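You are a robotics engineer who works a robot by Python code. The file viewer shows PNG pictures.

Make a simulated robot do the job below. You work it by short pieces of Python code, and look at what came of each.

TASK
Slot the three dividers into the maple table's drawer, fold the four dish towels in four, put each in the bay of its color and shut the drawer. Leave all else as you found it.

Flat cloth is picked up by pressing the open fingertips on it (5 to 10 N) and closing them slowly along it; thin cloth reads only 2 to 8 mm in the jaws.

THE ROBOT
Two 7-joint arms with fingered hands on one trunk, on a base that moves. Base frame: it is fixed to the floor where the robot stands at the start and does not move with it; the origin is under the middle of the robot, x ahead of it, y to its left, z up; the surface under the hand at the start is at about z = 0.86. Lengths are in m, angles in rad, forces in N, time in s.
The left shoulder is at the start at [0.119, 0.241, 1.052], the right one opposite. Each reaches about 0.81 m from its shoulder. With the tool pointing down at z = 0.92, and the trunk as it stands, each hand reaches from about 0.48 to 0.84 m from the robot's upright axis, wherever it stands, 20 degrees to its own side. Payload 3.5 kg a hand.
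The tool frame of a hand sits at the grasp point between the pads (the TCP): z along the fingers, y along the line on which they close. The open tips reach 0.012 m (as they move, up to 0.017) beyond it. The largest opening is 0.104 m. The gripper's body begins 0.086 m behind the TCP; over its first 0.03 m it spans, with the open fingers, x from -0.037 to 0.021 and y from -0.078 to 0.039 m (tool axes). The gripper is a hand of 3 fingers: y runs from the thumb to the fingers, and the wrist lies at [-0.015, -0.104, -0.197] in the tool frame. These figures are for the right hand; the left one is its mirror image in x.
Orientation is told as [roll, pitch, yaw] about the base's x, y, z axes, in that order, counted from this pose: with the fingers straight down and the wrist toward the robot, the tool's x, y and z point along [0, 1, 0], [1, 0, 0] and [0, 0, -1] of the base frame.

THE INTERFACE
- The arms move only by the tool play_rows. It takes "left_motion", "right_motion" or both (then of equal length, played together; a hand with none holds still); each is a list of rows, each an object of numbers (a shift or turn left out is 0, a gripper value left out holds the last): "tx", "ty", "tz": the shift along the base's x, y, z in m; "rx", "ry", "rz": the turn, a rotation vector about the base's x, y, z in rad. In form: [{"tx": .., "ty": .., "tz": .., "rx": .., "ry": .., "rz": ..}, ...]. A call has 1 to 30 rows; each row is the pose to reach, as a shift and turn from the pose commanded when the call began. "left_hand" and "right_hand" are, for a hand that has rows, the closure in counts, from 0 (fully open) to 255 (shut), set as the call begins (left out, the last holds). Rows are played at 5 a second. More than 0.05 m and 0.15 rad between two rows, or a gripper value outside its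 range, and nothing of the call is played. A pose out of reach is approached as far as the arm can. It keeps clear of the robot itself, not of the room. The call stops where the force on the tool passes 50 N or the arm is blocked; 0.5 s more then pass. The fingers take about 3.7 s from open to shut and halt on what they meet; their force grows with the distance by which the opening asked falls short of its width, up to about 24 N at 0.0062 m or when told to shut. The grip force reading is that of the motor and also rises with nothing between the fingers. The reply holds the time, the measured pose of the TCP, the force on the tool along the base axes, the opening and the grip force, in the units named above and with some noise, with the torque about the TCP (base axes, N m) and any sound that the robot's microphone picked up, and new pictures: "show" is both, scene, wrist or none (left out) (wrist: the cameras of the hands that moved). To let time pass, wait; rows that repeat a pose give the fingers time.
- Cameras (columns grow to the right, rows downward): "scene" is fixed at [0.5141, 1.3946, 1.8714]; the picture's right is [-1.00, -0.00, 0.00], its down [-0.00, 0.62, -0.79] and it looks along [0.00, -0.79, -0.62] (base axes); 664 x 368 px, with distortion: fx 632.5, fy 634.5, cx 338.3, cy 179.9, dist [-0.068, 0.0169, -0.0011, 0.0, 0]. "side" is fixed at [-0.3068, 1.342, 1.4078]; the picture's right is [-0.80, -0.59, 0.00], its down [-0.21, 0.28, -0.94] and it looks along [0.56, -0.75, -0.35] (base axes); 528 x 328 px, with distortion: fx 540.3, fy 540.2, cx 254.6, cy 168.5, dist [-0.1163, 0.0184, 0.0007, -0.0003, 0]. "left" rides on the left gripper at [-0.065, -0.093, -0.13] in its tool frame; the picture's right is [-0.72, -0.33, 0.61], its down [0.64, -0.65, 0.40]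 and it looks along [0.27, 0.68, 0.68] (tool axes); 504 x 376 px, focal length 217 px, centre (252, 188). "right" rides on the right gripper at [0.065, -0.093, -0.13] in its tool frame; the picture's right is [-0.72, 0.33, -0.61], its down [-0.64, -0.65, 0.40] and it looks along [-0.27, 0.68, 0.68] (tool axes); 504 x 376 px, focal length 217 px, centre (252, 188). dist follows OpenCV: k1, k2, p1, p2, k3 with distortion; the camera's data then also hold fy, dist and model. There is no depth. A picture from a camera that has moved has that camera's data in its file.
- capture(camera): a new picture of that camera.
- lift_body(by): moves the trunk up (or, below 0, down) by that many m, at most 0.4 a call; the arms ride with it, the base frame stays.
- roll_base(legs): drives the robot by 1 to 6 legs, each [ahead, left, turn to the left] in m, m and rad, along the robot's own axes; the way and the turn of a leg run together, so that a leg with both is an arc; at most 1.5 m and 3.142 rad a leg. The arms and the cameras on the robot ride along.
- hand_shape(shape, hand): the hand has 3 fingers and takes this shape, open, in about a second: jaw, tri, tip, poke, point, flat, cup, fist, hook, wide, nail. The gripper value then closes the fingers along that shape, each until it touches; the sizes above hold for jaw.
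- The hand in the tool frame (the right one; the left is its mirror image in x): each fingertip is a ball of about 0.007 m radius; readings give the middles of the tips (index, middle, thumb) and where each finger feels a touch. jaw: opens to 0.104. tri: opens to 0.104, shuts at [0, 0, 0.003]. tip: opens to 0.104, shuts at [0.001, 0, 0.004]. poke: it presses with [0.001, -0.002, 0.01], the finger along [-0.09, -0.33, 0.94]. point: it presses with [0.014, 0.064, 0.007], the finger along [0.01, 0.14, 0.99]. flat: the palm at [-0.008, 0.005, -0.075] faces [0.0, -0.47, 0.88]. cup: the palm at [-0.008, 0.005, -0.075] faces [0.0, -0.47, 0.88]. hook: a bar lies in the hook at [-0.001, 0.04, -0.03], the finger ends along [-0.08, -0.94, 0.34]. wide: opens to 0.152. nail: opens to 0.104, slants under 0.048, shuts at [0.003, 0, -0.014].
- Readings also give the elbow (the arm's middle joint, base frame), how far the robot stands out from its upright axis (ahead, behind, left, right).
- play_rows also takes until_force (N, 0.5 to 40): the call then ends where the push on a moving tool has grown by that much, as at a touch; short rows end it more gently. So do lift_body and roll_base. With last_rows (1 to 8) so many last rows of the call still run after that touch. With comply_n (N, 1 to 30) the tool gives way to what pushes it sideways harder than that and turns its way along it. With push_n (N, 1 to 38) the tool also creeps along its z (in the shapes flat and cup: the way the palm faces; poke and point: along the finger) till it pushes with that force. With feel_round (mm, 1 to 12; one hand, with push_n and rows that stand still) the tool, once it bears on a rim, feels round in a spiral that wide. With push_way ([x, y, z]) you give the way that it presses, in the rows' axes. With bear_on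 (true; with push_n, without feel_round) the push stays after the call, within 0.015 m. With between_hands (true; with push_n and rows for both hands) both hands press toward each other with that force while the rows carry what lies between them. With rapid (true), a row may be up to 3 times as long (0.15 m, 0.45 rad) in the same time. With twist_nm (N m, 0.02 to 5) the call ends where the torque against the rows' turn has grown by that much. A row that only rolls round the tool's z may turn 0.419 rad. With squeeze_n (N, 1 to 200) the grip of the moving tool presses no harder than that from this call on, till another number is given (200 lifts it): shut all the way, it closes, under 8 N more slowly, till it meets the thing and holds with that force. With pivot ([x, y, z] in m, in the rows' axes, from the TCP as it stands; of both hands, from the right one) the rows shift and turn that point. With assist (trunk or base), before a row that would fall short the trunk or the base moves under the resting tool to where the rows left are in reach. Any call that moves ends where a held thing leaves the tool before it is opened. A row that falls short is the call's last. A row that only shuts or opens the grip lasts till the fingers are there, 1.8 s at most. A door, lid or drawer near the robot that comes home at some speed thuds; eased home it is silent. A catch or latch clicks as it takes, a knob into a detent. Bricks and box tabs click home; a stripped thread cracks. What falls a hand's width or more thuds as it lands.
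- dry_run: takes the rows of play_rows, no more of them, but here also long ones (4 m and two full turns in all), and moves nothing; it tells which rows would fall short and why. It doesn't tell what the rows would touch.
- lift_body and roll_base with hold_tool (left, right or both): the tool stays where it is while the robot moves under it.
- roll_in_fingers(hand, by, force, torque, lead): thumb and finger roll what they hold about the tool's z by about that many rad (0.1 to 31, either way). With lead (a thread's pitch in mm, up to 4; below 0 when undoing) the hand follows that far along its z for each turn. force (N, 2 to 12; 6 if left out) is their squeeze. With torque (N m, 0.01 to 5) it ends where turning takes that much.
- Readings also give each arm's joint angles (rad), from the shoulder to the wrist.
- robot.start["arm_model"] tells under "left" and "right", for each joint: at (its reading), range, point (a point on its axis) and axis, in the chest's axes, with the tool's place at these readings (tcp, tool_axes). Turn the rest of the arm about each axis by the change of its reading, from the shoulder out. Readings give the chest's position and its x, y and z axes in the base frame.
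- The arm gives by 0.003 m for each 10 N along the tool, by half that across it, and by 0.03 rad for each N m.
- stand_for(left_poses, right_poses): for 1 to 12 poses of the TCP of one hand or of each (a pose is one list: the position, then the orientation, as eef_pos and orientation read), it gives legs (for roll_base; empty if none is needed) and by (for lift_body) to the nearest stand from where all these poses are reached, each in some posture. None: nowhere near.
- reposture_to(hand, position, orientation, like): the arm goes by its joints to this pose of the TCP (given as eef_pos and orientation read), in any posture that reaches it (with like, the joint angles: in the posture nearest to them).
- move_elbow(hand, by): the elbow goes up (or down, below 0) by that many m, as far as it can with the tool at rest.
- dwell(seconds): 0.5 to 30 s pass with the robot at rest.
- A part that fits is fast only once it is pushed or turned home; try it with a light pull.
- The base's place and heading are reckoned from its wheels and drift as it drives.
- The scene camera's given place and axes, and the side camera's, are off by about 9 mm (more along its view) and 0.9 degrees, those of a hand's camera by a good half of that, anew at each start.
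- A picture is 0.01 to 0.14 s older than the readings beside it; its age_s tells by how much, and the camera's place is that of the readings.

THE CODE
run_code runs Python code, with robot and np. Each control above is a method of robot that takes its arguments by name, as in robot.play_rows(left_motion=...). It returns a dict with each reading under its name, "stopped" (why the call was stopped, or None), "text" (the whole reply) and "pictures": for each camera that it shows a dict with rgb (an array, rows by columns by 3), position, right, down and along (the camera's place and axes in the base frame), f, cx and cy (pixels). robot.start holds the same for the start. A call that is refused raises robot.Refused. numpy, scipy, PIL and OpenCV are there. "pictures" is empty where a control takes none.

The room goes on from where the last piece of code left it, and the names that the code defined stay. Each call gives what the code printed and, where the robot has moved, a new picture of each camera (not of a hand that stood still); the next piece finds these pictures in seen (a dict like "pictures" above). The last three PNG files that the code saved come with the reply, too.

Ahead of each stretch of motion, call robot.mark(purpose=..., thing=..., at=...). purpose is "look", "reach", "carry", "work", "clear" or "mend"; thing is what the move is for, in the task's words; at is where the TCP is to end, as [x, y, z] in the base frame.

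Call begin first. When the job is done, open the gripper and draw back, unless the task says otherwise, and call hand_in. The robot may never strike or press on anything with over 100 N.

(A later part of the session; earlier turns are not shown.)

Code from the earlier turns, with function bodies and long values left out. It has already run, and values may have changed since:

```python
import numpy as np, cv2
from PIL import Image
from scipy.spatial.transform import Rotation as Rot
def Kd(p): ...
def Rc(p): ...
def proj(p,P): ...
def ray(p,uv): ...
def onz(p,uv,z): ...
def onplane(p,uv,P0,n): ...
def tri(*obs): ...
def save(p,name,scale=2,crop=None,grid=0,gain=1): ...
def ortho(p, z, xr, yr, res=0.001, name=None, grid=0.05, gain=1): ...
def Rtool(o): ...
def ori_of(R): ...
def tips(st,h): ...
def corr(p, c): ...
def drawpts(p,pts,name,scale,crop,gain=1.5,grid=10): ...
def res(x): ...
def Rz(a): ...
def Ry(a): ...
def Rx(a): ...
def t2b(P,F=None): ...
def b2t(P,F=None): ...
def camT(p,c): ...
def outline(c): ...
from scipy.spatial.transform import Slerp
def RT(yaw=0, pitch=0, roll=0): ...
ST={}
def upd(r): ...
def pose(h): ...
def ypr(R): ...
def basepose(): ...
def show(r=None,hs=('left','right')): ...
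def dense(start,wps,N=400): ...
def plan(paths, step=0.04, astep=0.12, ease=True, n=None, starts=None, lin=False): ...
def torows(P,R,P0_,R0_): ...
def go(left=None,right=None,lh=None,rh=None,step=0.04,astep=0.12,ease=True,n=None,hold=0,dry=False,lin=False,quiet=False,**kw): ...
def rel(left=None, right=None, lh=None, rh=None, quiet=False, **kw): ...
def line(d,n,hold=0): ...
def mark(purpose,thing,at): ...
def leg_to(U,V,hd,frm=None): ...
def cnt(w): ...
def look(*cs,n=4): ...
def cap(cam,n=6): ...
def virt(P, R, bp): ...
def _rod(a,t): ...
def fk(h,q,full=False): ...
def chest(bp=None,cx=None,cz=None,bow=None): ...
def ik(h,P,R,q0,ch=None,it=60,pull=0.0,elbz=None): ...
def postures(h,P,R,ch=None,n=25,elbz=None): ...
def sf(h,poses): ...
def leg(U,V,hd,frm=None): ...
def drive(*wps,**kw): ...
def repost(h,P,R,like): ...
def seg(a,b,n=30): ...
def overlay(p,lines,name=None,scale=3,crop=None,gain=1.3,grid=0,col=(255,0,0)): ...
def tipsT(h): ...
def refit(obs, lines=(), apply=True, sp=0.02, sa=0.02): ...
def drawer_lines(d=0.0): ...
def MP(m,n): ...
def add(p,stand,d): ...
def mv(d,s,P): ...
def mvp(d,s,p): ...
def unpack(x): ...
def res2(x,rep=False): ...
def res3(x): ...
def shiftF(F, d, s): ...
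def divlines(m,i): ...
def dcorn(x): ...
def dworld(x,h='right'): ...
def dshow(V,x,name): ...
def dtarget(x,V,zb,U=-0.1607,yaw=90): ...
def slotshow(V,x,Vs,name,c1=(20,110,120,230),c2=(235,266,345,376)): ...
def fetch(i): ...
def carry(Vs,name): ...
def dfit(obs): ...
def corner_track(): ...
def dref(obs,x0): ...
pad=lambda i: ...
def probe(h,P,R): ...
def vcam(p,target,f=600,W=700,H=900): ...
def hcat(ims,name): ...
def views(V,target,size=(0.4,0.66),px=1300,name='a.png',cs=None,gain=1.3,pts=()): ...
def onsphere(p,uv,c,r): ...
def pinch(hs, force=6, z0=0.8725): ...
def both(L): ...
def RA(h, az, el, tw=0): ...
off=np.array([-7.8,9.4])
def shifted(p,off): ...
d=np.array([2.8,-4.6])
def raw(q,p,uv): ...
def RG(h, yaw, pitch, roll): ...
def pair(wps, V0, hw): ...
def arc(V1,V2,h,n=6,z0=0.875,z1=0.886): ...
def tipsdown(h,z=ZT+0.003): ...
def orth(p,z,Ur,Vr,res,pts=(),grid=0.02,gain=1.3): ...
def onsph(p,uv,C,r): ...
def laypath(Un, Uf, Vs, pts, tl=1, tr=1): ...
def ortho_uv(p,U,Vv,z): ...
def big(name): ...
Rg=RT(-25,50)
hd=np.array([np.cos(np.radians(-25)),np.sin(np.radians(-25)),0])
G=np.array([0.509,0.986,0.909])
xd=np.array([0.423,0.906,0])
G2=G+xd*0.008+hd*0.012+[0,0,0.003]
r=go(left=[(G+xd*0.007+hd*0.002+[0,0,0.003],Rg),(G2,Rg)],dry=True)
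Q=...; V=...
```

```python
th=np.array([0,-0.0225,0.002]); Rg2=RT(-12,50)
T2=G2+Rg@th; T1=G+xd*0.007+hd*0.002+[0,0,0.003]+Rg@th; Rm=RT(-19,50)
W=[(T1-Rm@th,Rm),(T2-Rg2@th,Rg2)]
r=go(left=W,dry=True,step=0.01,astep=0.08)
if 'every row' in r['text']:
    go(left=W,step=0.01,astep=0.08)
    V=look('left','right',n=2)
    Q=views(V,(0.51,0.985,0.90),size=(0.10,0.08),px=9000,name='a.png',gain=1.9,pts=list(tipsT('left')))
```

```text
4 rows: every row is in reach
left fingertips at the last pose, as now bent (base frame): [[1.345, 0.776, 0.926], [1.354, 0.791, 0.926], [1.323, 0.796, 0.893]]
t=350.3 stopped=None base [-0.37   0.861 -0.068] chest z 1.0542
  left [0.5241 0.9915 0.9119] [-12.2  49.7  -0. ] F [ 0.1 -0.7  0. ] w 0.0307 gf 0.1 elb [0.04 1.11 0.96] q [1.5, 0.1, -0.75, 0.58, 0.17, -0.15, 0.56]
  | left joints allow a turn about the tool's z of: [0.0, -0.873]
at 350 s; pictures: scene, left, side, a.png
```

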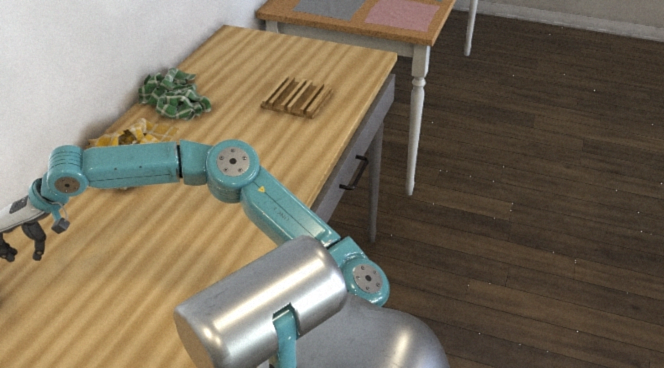

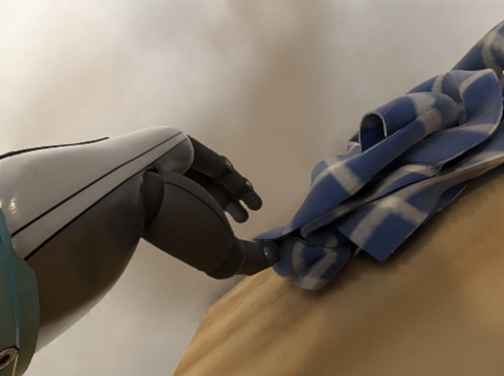

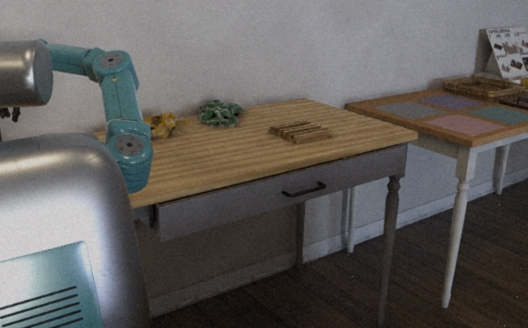

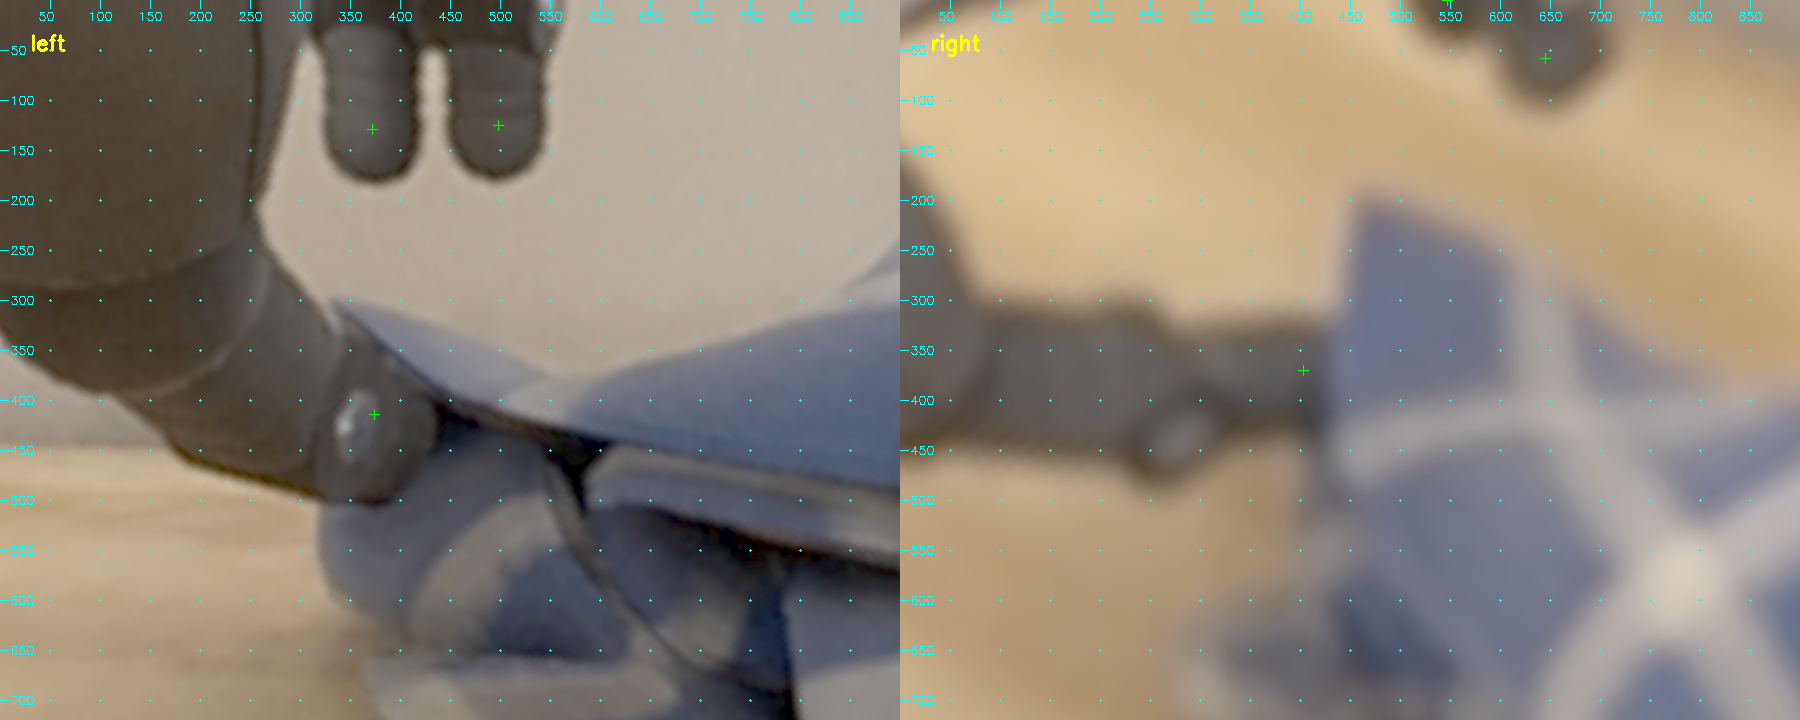

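```python
P0_,R0_=pose('left')
go(left=[(P0_+[0.001,-0.009,0.0],RT(-10,50))],quiet=True)
rel(left=[(0,0,0)]*2,lh=255)
mark('carry','blue dish towel',(0.1,0.95,1.42))
go(left=[(P0_+[-0.012,-0.005,0.04],RT(-10,48))],step=0.02)
print(ST['left_fingertips'])
V=look('left','right',n=1)
Q=views(V,(0.51,0.975,0.925),size=(0.16,0.14),px=5000,name='a.png',gain=1.9,pts=list(tipsT('left')))
```

```text
t=353.4 stopped=None base [-0.37   0.861 -0.068] chest z 1.0542
  left [0.525  0.9824 0.9121] [-9.8 50.2  0.3] F [-0.3 -0.5  0.1] w 0.0 gf 23.7 elb [0.04 1.09 0.96] q [1.46, 0.02, -0.55, 0.57, -0.07, -0.18, 0.57]
  | left joints allow a turn about the tool's z of: [0.0, -0.175]
t=354.9 stopped=None base [-0.37   0.861 -0.068] chest z 1.0542
  left [0.512  0.9869 0.9521] [-10.   48.   -0.2] F [ 0.  -1.3 -0.8] w 0.0 gf 23.5 elb [0.04 1.12 0.96] q [1.47, 0.13, -0.66, 0.81, 0.15, -0.39, 0.51]
  | left joints allow a turn about the tool's z of: [0.175, -1.047]
[[-0.008, 0.0051, 0.0049], [0.0103, -0.0035, 0.002], [0.0007, -0.0049, 0.0028]]
at 355 s; pictures: scene, left, side, a.png
```

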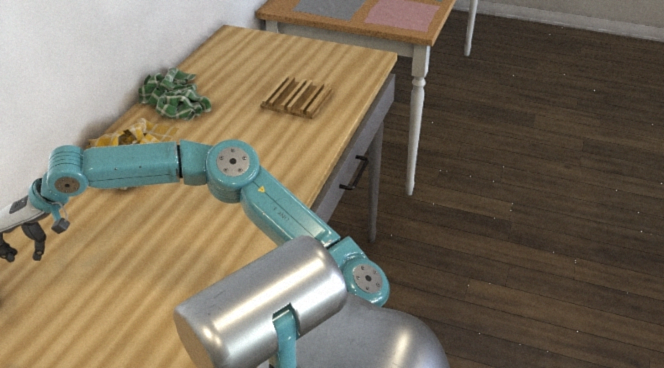

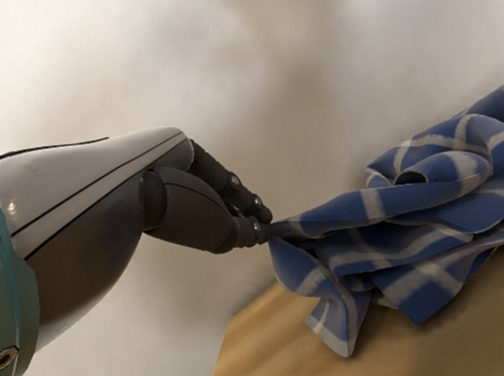

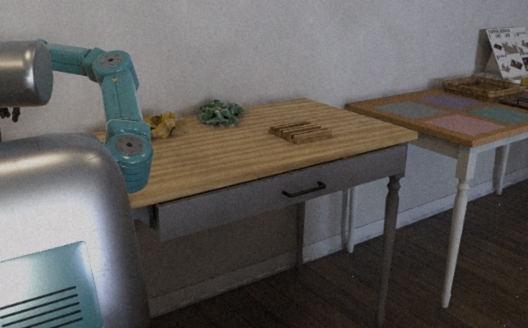

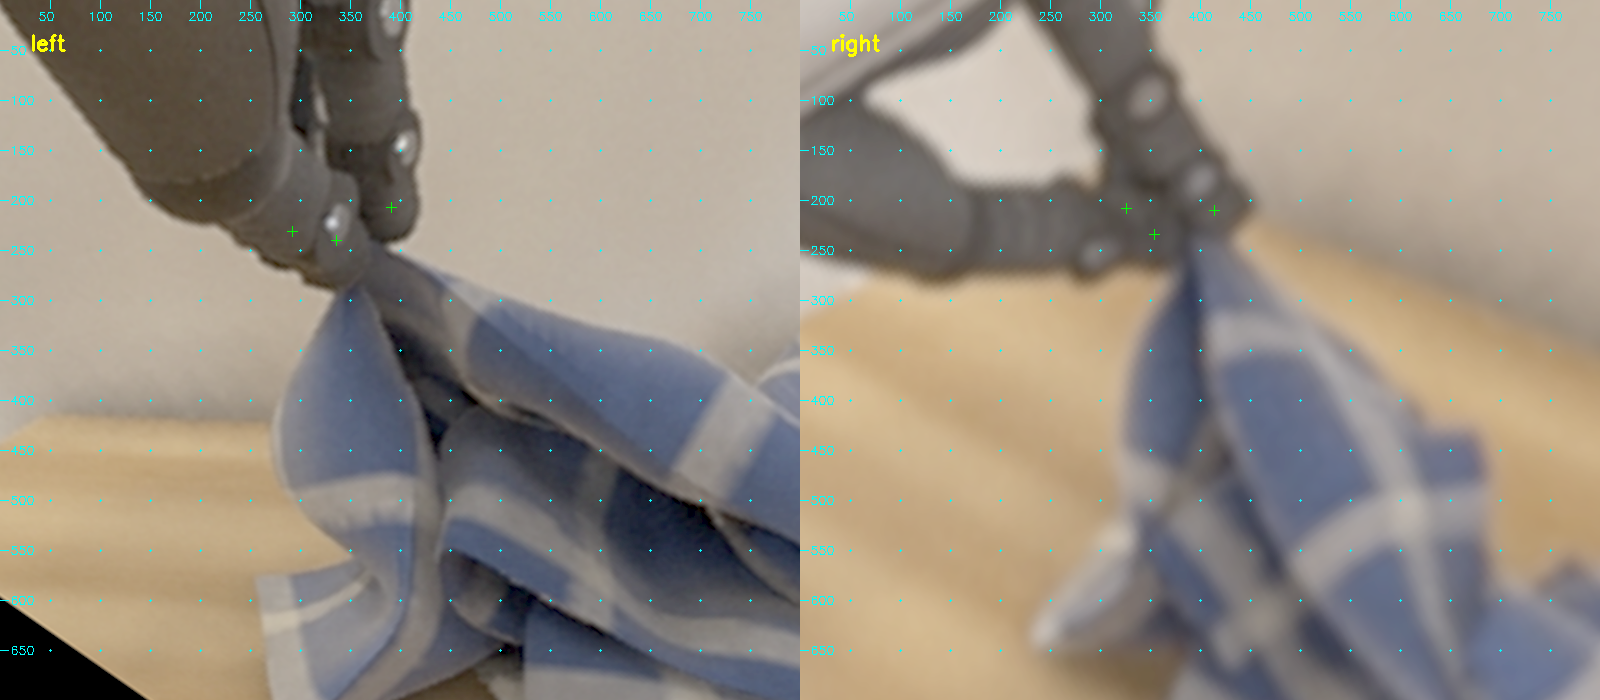

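```python
L=[((0.45,0.94,1.08),RT(-20,46)),((0.33,0.86,1.25),RT(-42,44)),((0.19,0.80,1.38),RT(-60,44)),((0.10,0.78,1.44),RT(-68,44))]
Rs_=RA('right',-15,15)
R=[((0.33,0.68,1.07),Slerp([0,1],Rot.from_matrix([pose('right')[1],Rs_]))(0.25).as_matrix()),((0.27,0.62,1.13),Slerp([0,1],Rot.from_matrix([pose('right')[1],Rs_]))(0.5).as_matrix()),((0.22,0.60,1.19),Slerp([0,1],Rot.from_matrix([pose('right')[1],Rs_]))(0.75).as_matrix()),((0.17,0.60,1.22),Rs_)]
r=go(left=L,right=R,dry=True)
if 'every row' in r['text']:
    go(left=L,right=R,step=0.035,rh=cnt(0.036))
    V=look('left','right','scene',n=1)
    Q=views(V,(0.12,0.78,1.15),size=(0.45,0.66),px=1300,name='a.png',gain=1.6)
```

```text
19 rows: every row is in reach
left fingertips at the last pose, as now bent (base frame): [[0.857, 0.717, 1.44], [0.875, 0.727, 1.436], [0.865, 0.727, 1.434]]
right fingertips at the last pose, as now bent (base frame): [[0.895, 0.536, 1.225], [0.896, 0.532, 1.208], [0.85, 0.537, 1.219]]
t=360.0 stopped=None base [-0.37   0.861 -0.068] chest z 1.0545
  left [0.1002 0.7796 1.4402] [-68.2  43.7   0.4] F [-0.2  0.9 -0.7] w 0.0 gf 23.9 elb [-0.03  1.08  1.26] q [2.53, -0.02, -0.54, 0.82, 1.53, -1.31, 0.02]
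  right [0.17   0.6002 1.2203] [14.8 -0.  74.8] F [ 0.3 -0.4 -2.1] w 0.0344 gf 0.0 elb [-0.12  0.35  1.11] q [2.24, 1.17, -1.38, 1.39, 2.63, -1.16, 0.59]
  | left joints allow a turn about the tool's z of: [0.349, -1.222]
  | right joints allow a turn about the tool's z of: [1.222, -1.745]
at 362 s; pictures: scene, right, left, side, a.png
```

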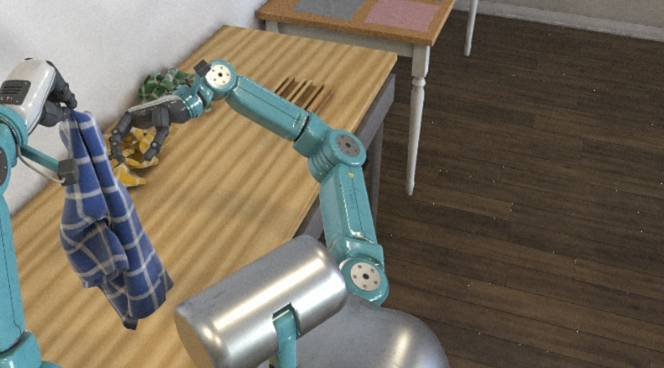

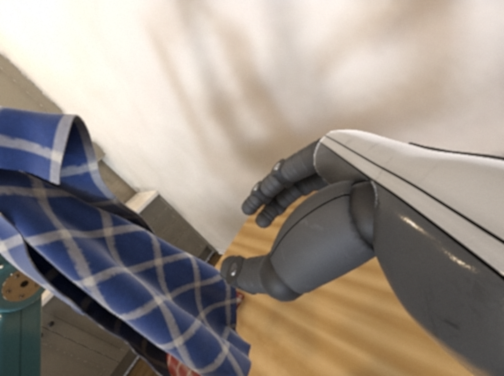

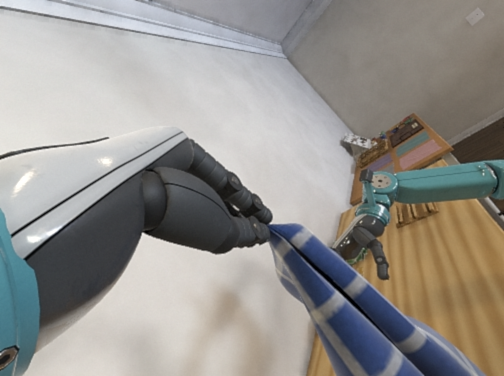

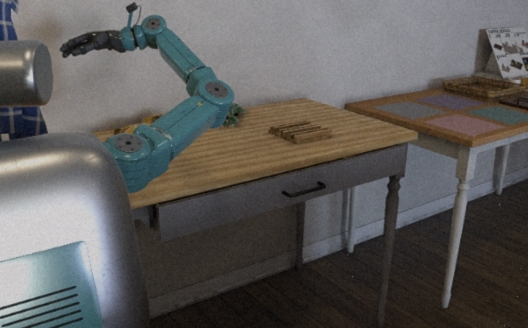

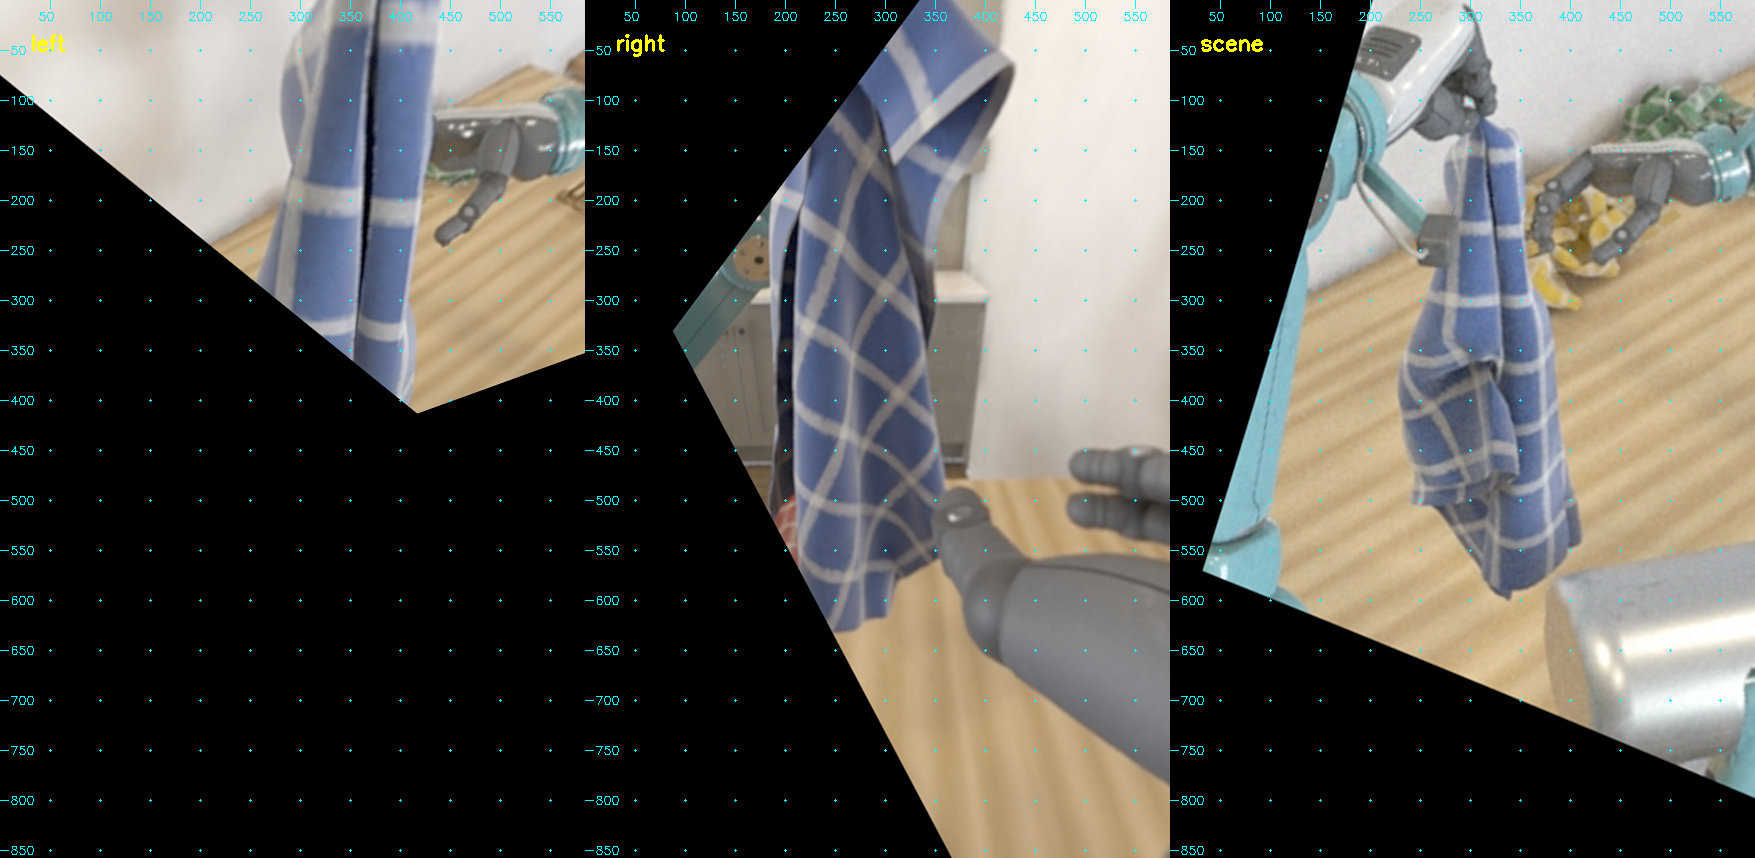

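```python
V=look('left','right','scene','side',n=2)
V['scene']=shifted(V['scene'],off+d)
Q=views(V,(0.12,0.76,1.31),size=(0.22,0.3),px=2300,name='a.png',gain=1.6,pts=list(tipsT('left')))
Q_=views({c:V[c] for c in('right','scene','side')},(0.11,0.78,1.13),size=(0.25,0.36),px=2300,name='b.png',gain=1.6)
```

```text
at 366 s; pictures: b.png
```

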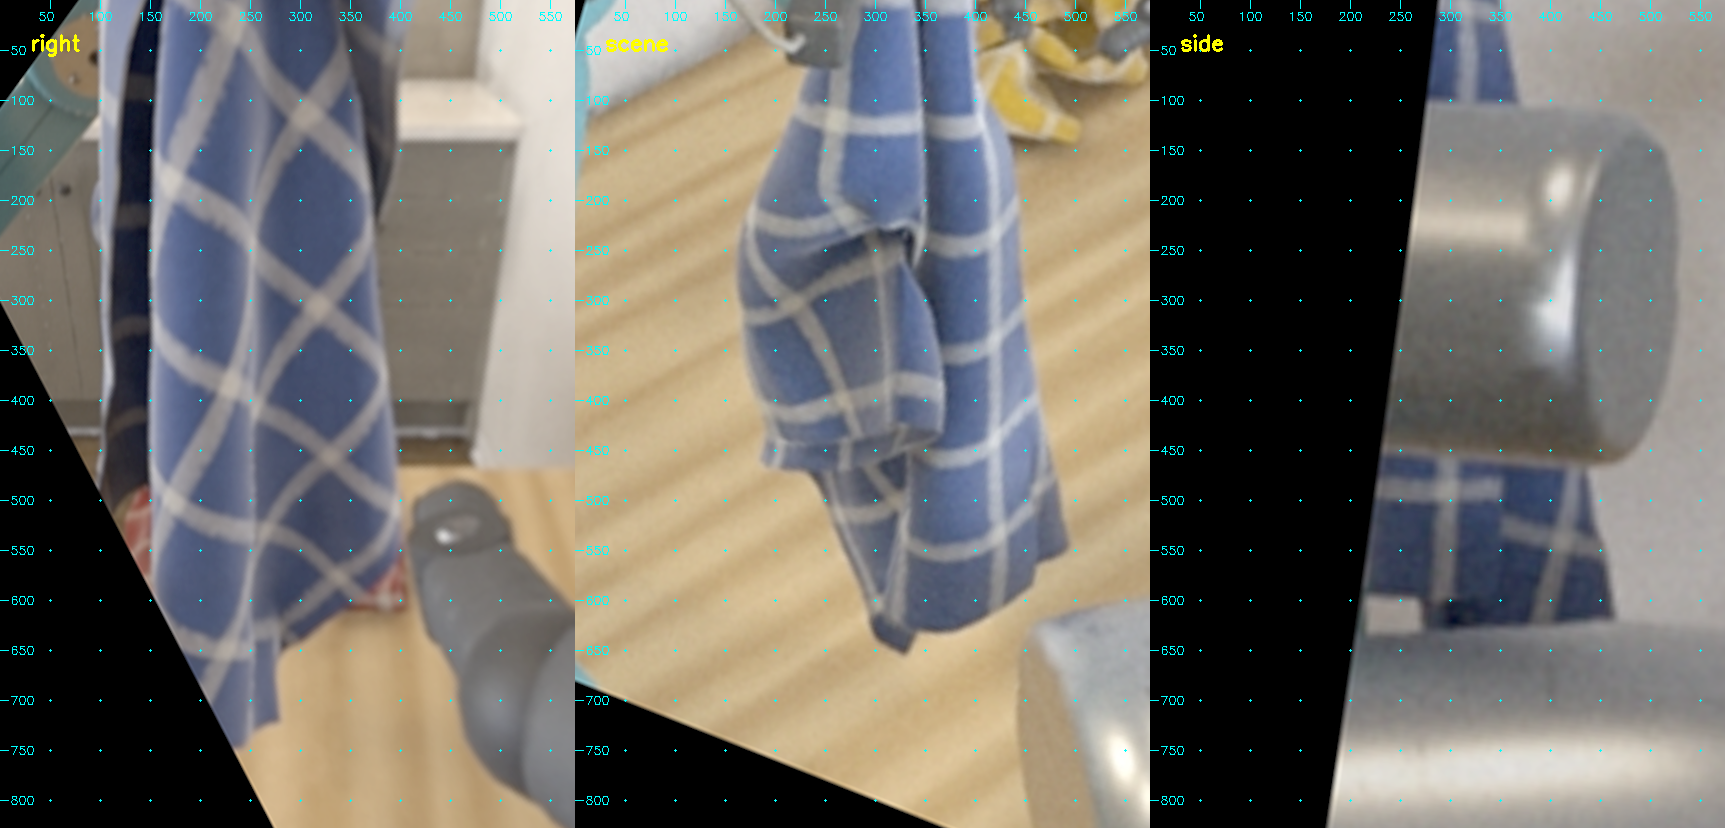

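View /workdir/runs/start0/a.png

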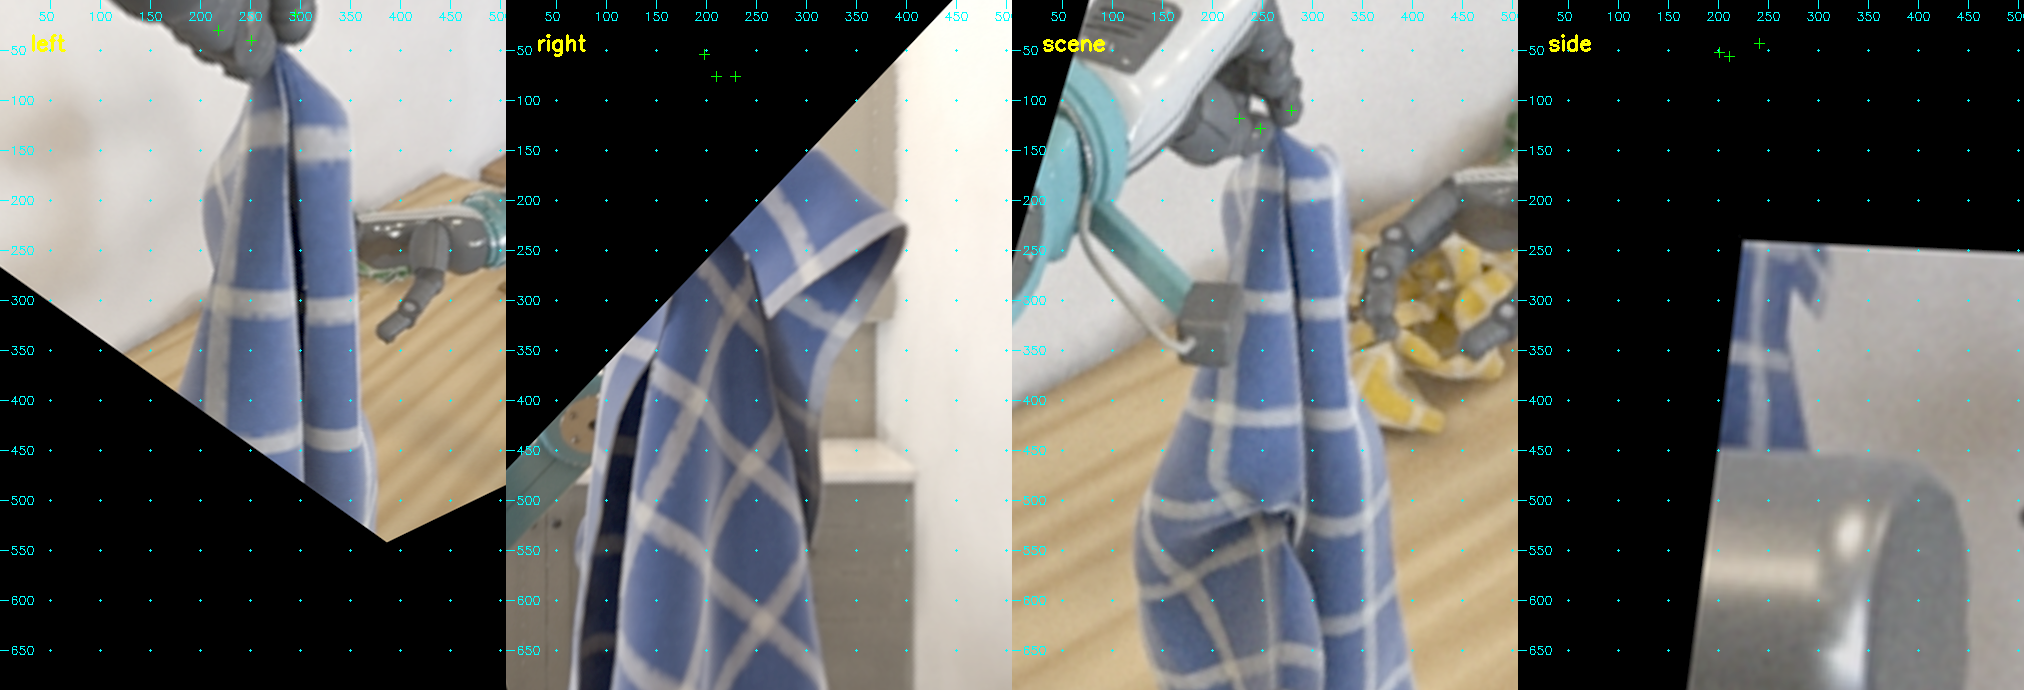

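```python
im=overlay(V['side'],list(tipsT('right')),None,8,(0,0,140,90),1.6,10); Image.fromarray(im).save('a.png')
C=pose('left')[0]
for uv,r_ in[((262,320),0.105),((400,230),0.105),((245,255),0.078),((300,275),0.09)]: print(onsph(Q['right'],uv,C,r_))
print(V['right']['position'],V['side']['position'])
```

```text
[array([0.125, 0.782, 1.322]), array([0.125, 0.782, 1.322])]
[array([0.187, 0.771, 1.362]), array([0.187, 0.771, 1.362])]
[array([0.117, 0.791, 1.353]), array([0.117, 0.791, 1.353])]
[array([0.143, 0.785, 1.343]), array([0.143, 0.785, 1.343])]
[0.1134 0.4759 1.3121] [-1.2134  0.9879  1.4046]
at 366 s; pictures: a.png
```

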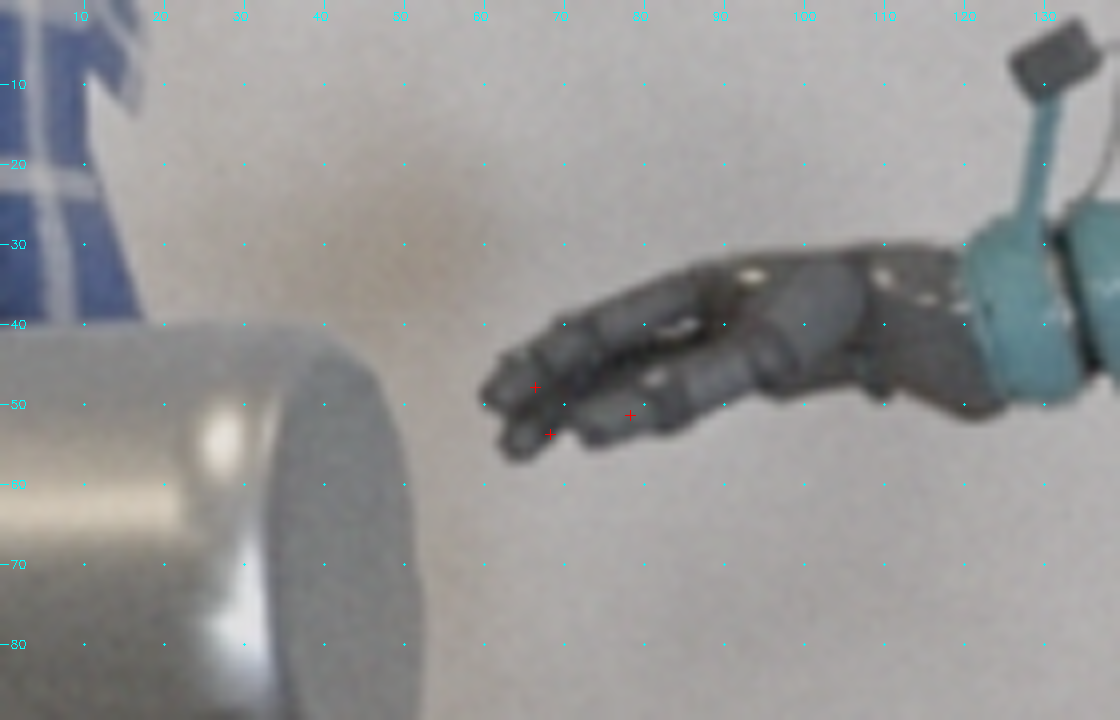

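```python
sd=shifted(V['side'],(-3.7,1.0))
print(tri((Q['right'],(262,320)),(sd,(16.3,14))))
print(tri((Q['right'],(245,255)),(sd,(11,8))))
print(tri((Q['right'],(300,275)),(sd,(17,8))))
ql=np.array(ST['left_joint angles'])
for bp in[(-0.37,0.861,0),(-0.37,0.68,0)]:
  for P_ in[(0.10,0.78,1.44),(0.15,0.78,1.36),(0.2,0.78,1.32)]:
    s=''
    for yaw in(-40,-20,0,20):
        for pit in(44,60):
            q,e,elb,m=ik('left',P_,RT(yaw,pit),ql,chest(bp),100,0.3); s+=' (%d,%d):%s'%(yaw,pit,'%.2f'%m if e<0.002 else '--')
    print(bp,P_,s)
```

```text
(array([0.1229, 0.7302, 1.3214]), [3.7, 0.7])
(array([0.1162, 0.7411, 1.3419]), [11.6, 2.1])
(array([0.137 , 0.7243, 1.3362]), [2.0, 0.3])
(-0.37, 0.861, 0) (0.1, 0.78, 1.44)  (-40,44):0.31 (-40,60):0.49 (-20,44):0.18 (-20,60):0.33 (0,44):0.01 (0,60):0.17 (20,44):-- (20,60):--
(-0.37, 0.861, 0) (0.15, 0.78, 1.36)  (-40,44):0.54 (-40,60):0.61 (-20,44):0.39 (-20,60):0.50 (0,44):0.23 (0,60):0.29 (20,44):-- (20,60):0.08
(-0.37, 0.861, 0) (0.2, 0.78, 1.32)  (-40,44):0.56 (-40,60):0.64 (-20,44):0.47 (-20,60):0.53 (0,44):0.29 (0,60):0.35 (20,44):-- (20,60):0.09
(-0.37, 0.68, 0) (0.1, 0.78, 1.44)  (-40,44):0.40 (-40,60):0.60 (-20,44):0.29 (-20,60):0.44 (0,44):0.16 (0,60):0.24 (20,44):0.03 (20,60):0.03
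(-0.37, 0.68, 0) (0.15, 0.78, 1.36)  (-40,44):0.64 (-40,60):0.68 (-20,44):0.49 (-20,60):0.58 (0,44):0.28 (0,60):0.30 (20,44):0.10 (20,60):0.07
(-0.37, 0.68, 0) (0.2, 0.78, 1.32)  (-40,44):0.77 (-40,60):0.69 (-20,44):0.60 (-20,60):0.57 (0,44):0.36 (0,60):0.38 (20,44):0.17 (20,60):0.12
at 366 s; pictures: none, as the robot has not moved
```

```python
Pl,Rl=pose('left'); M=Rx(np.radians(-25))@Rz(np.radians(30))
Pl2=np.array([0.14,0.80,1.37]); Rl2=M@Rl; print(ypr(Rl2))
Cp=Pl2+M@(np.array([0.123,0.73,1.321])-Pl)*[1,0.8,1.08]; print(Cp)
Rr=RA('right',-18,-8)
R=[(Cp-Rr[:,2]*0.11,Rr)]
r=go(left=[(Pl2,Rl2)],right=R,dry=True)
if 'every row' in r['text']:
    mark('mend','blue dish towel',R[0][0])
    go(left=[(Pl2,Rl2)],right=R,step=0.025,astep=0.09)
    V=look('left','right','scene','side',n=1); V=look('left','right','scene','side',n=1)
    V['scene']=shifted(V['scene'],off+d); V['side']=shifted(V['side'],(-3.7,1))
    Q=views(V,Cp+[0,0,0.02],size=(0.2,0.24),px=2400,name='a.png',gain=1.6,pts=[Cp]+list(tipsT('left'))+list(tipsT('right')))
```

```text
[-11.3046  54.6315 -34.5851]
[0.1845 0.7368 1.2677]
7 rows: every row is in reach
left fingertips at the last pose, as now bent (base frame): [[0.906, 0.722, 1.374], [0.916, 0.736, 1.362], [0.907, 0.731, 1.364]]
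right fingertips at the last pose, as now bent (base frame): [[0.954, 0.551, 1.259], [0.954, 0.554, 1.242], [0.903, 0.552, 1.252]]
t=368.0 stopped=None base [-0.37   0.861 -0.068] chest z 1.0525
  left [0.1408 0.8003 1.3699] [-11.   54.6 -35.1] F [-0.2  0.5 -0.6] w 0.0 gf 24.2 elb [0.02 1.15 1.17] q [2.22, 0.22, -0.76, 1.71, 0.8, -1.24, 1.17]
  right [0.2194 0.6332 1.2519] [17.9 -0.2 97.9] F [-1.1 -0.9 -2.2] w 0.0344 gf 0.1 elb [-0.06  0.38  1.07] q [1.87, 0.98, -1.0, 1.28, 2.72, -1.01, 0.69]
  | left joints allow a turn about the tool's z of: [1.92, -1.92]
  | right joints allow a turn about the tool's z of: [1.047, -1.745]
at 371 s; pictures: scene, right, left, side, a.png
```

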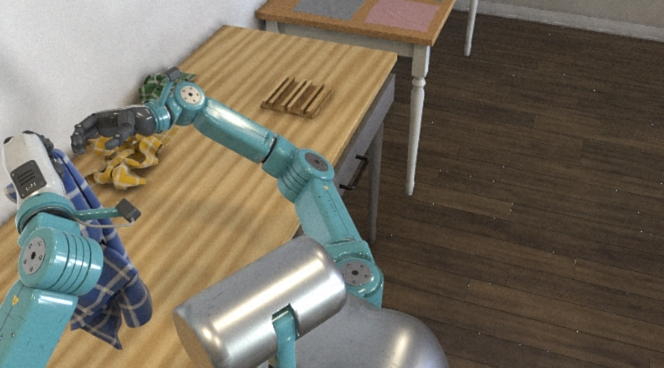

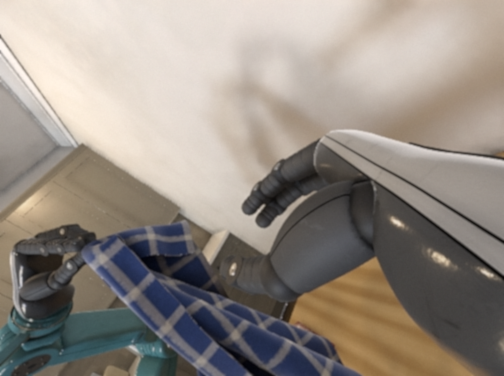

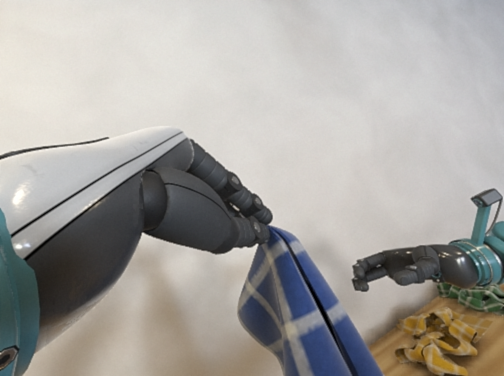

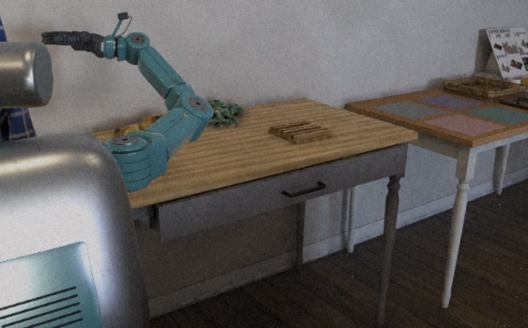

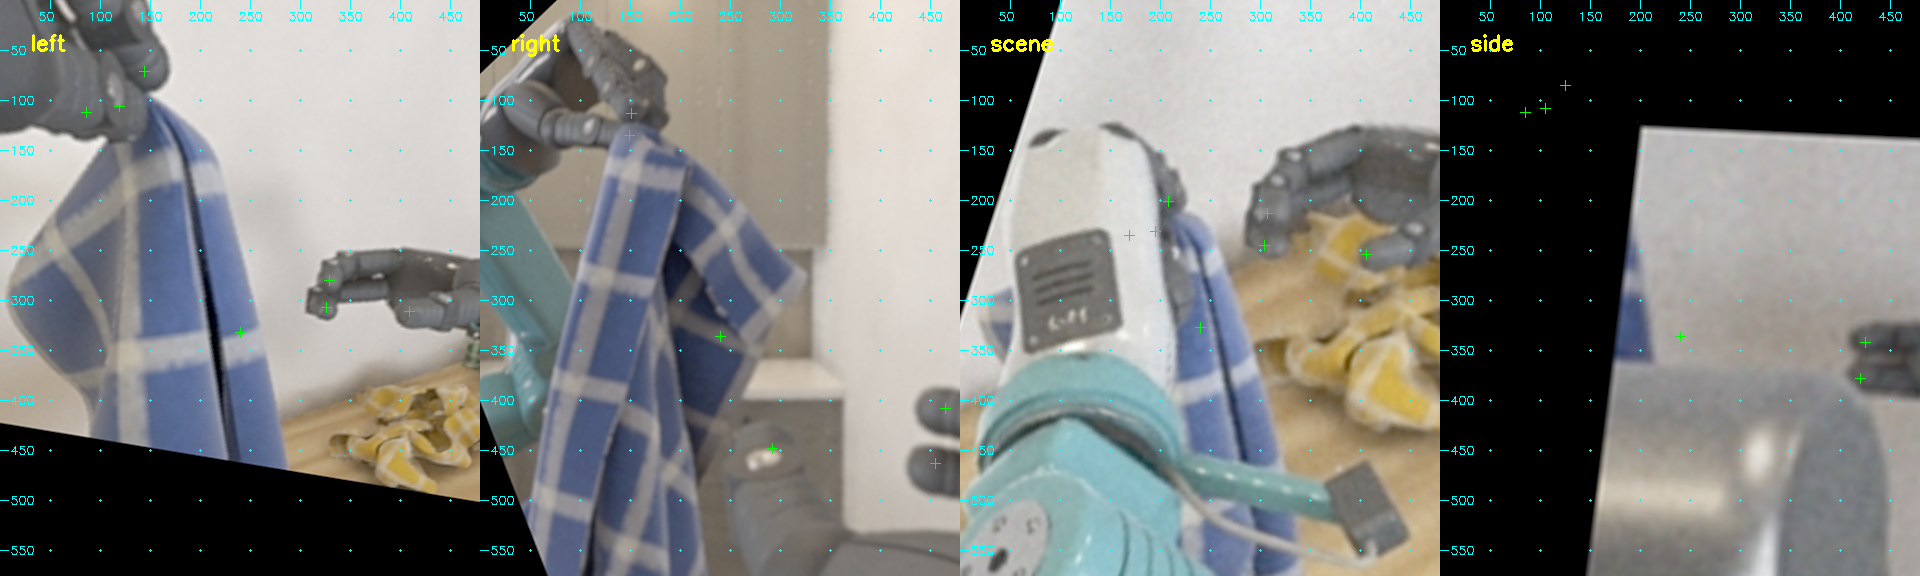

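```python
V=look('left','right','scene','side',n=3)
V['scene']=shifted(V['scene'],off+d); V['side']=shifted(V['side'],(-3.7,1))
VB2=V
Q=views({c:V[c] for c in('right','scene')},(0.15,0.79,1.15),size=(0.36,0.52),px=2200,name='a.png',gain=1.7)
Qf=views({c:V[c] for c in('right','left')},(0.18,0.78,1.29),size=(0.16,0.2),px=5000,name='b.png',gain=1.7)
```

```text
at 371 s; pictures: a.png, b.png
```

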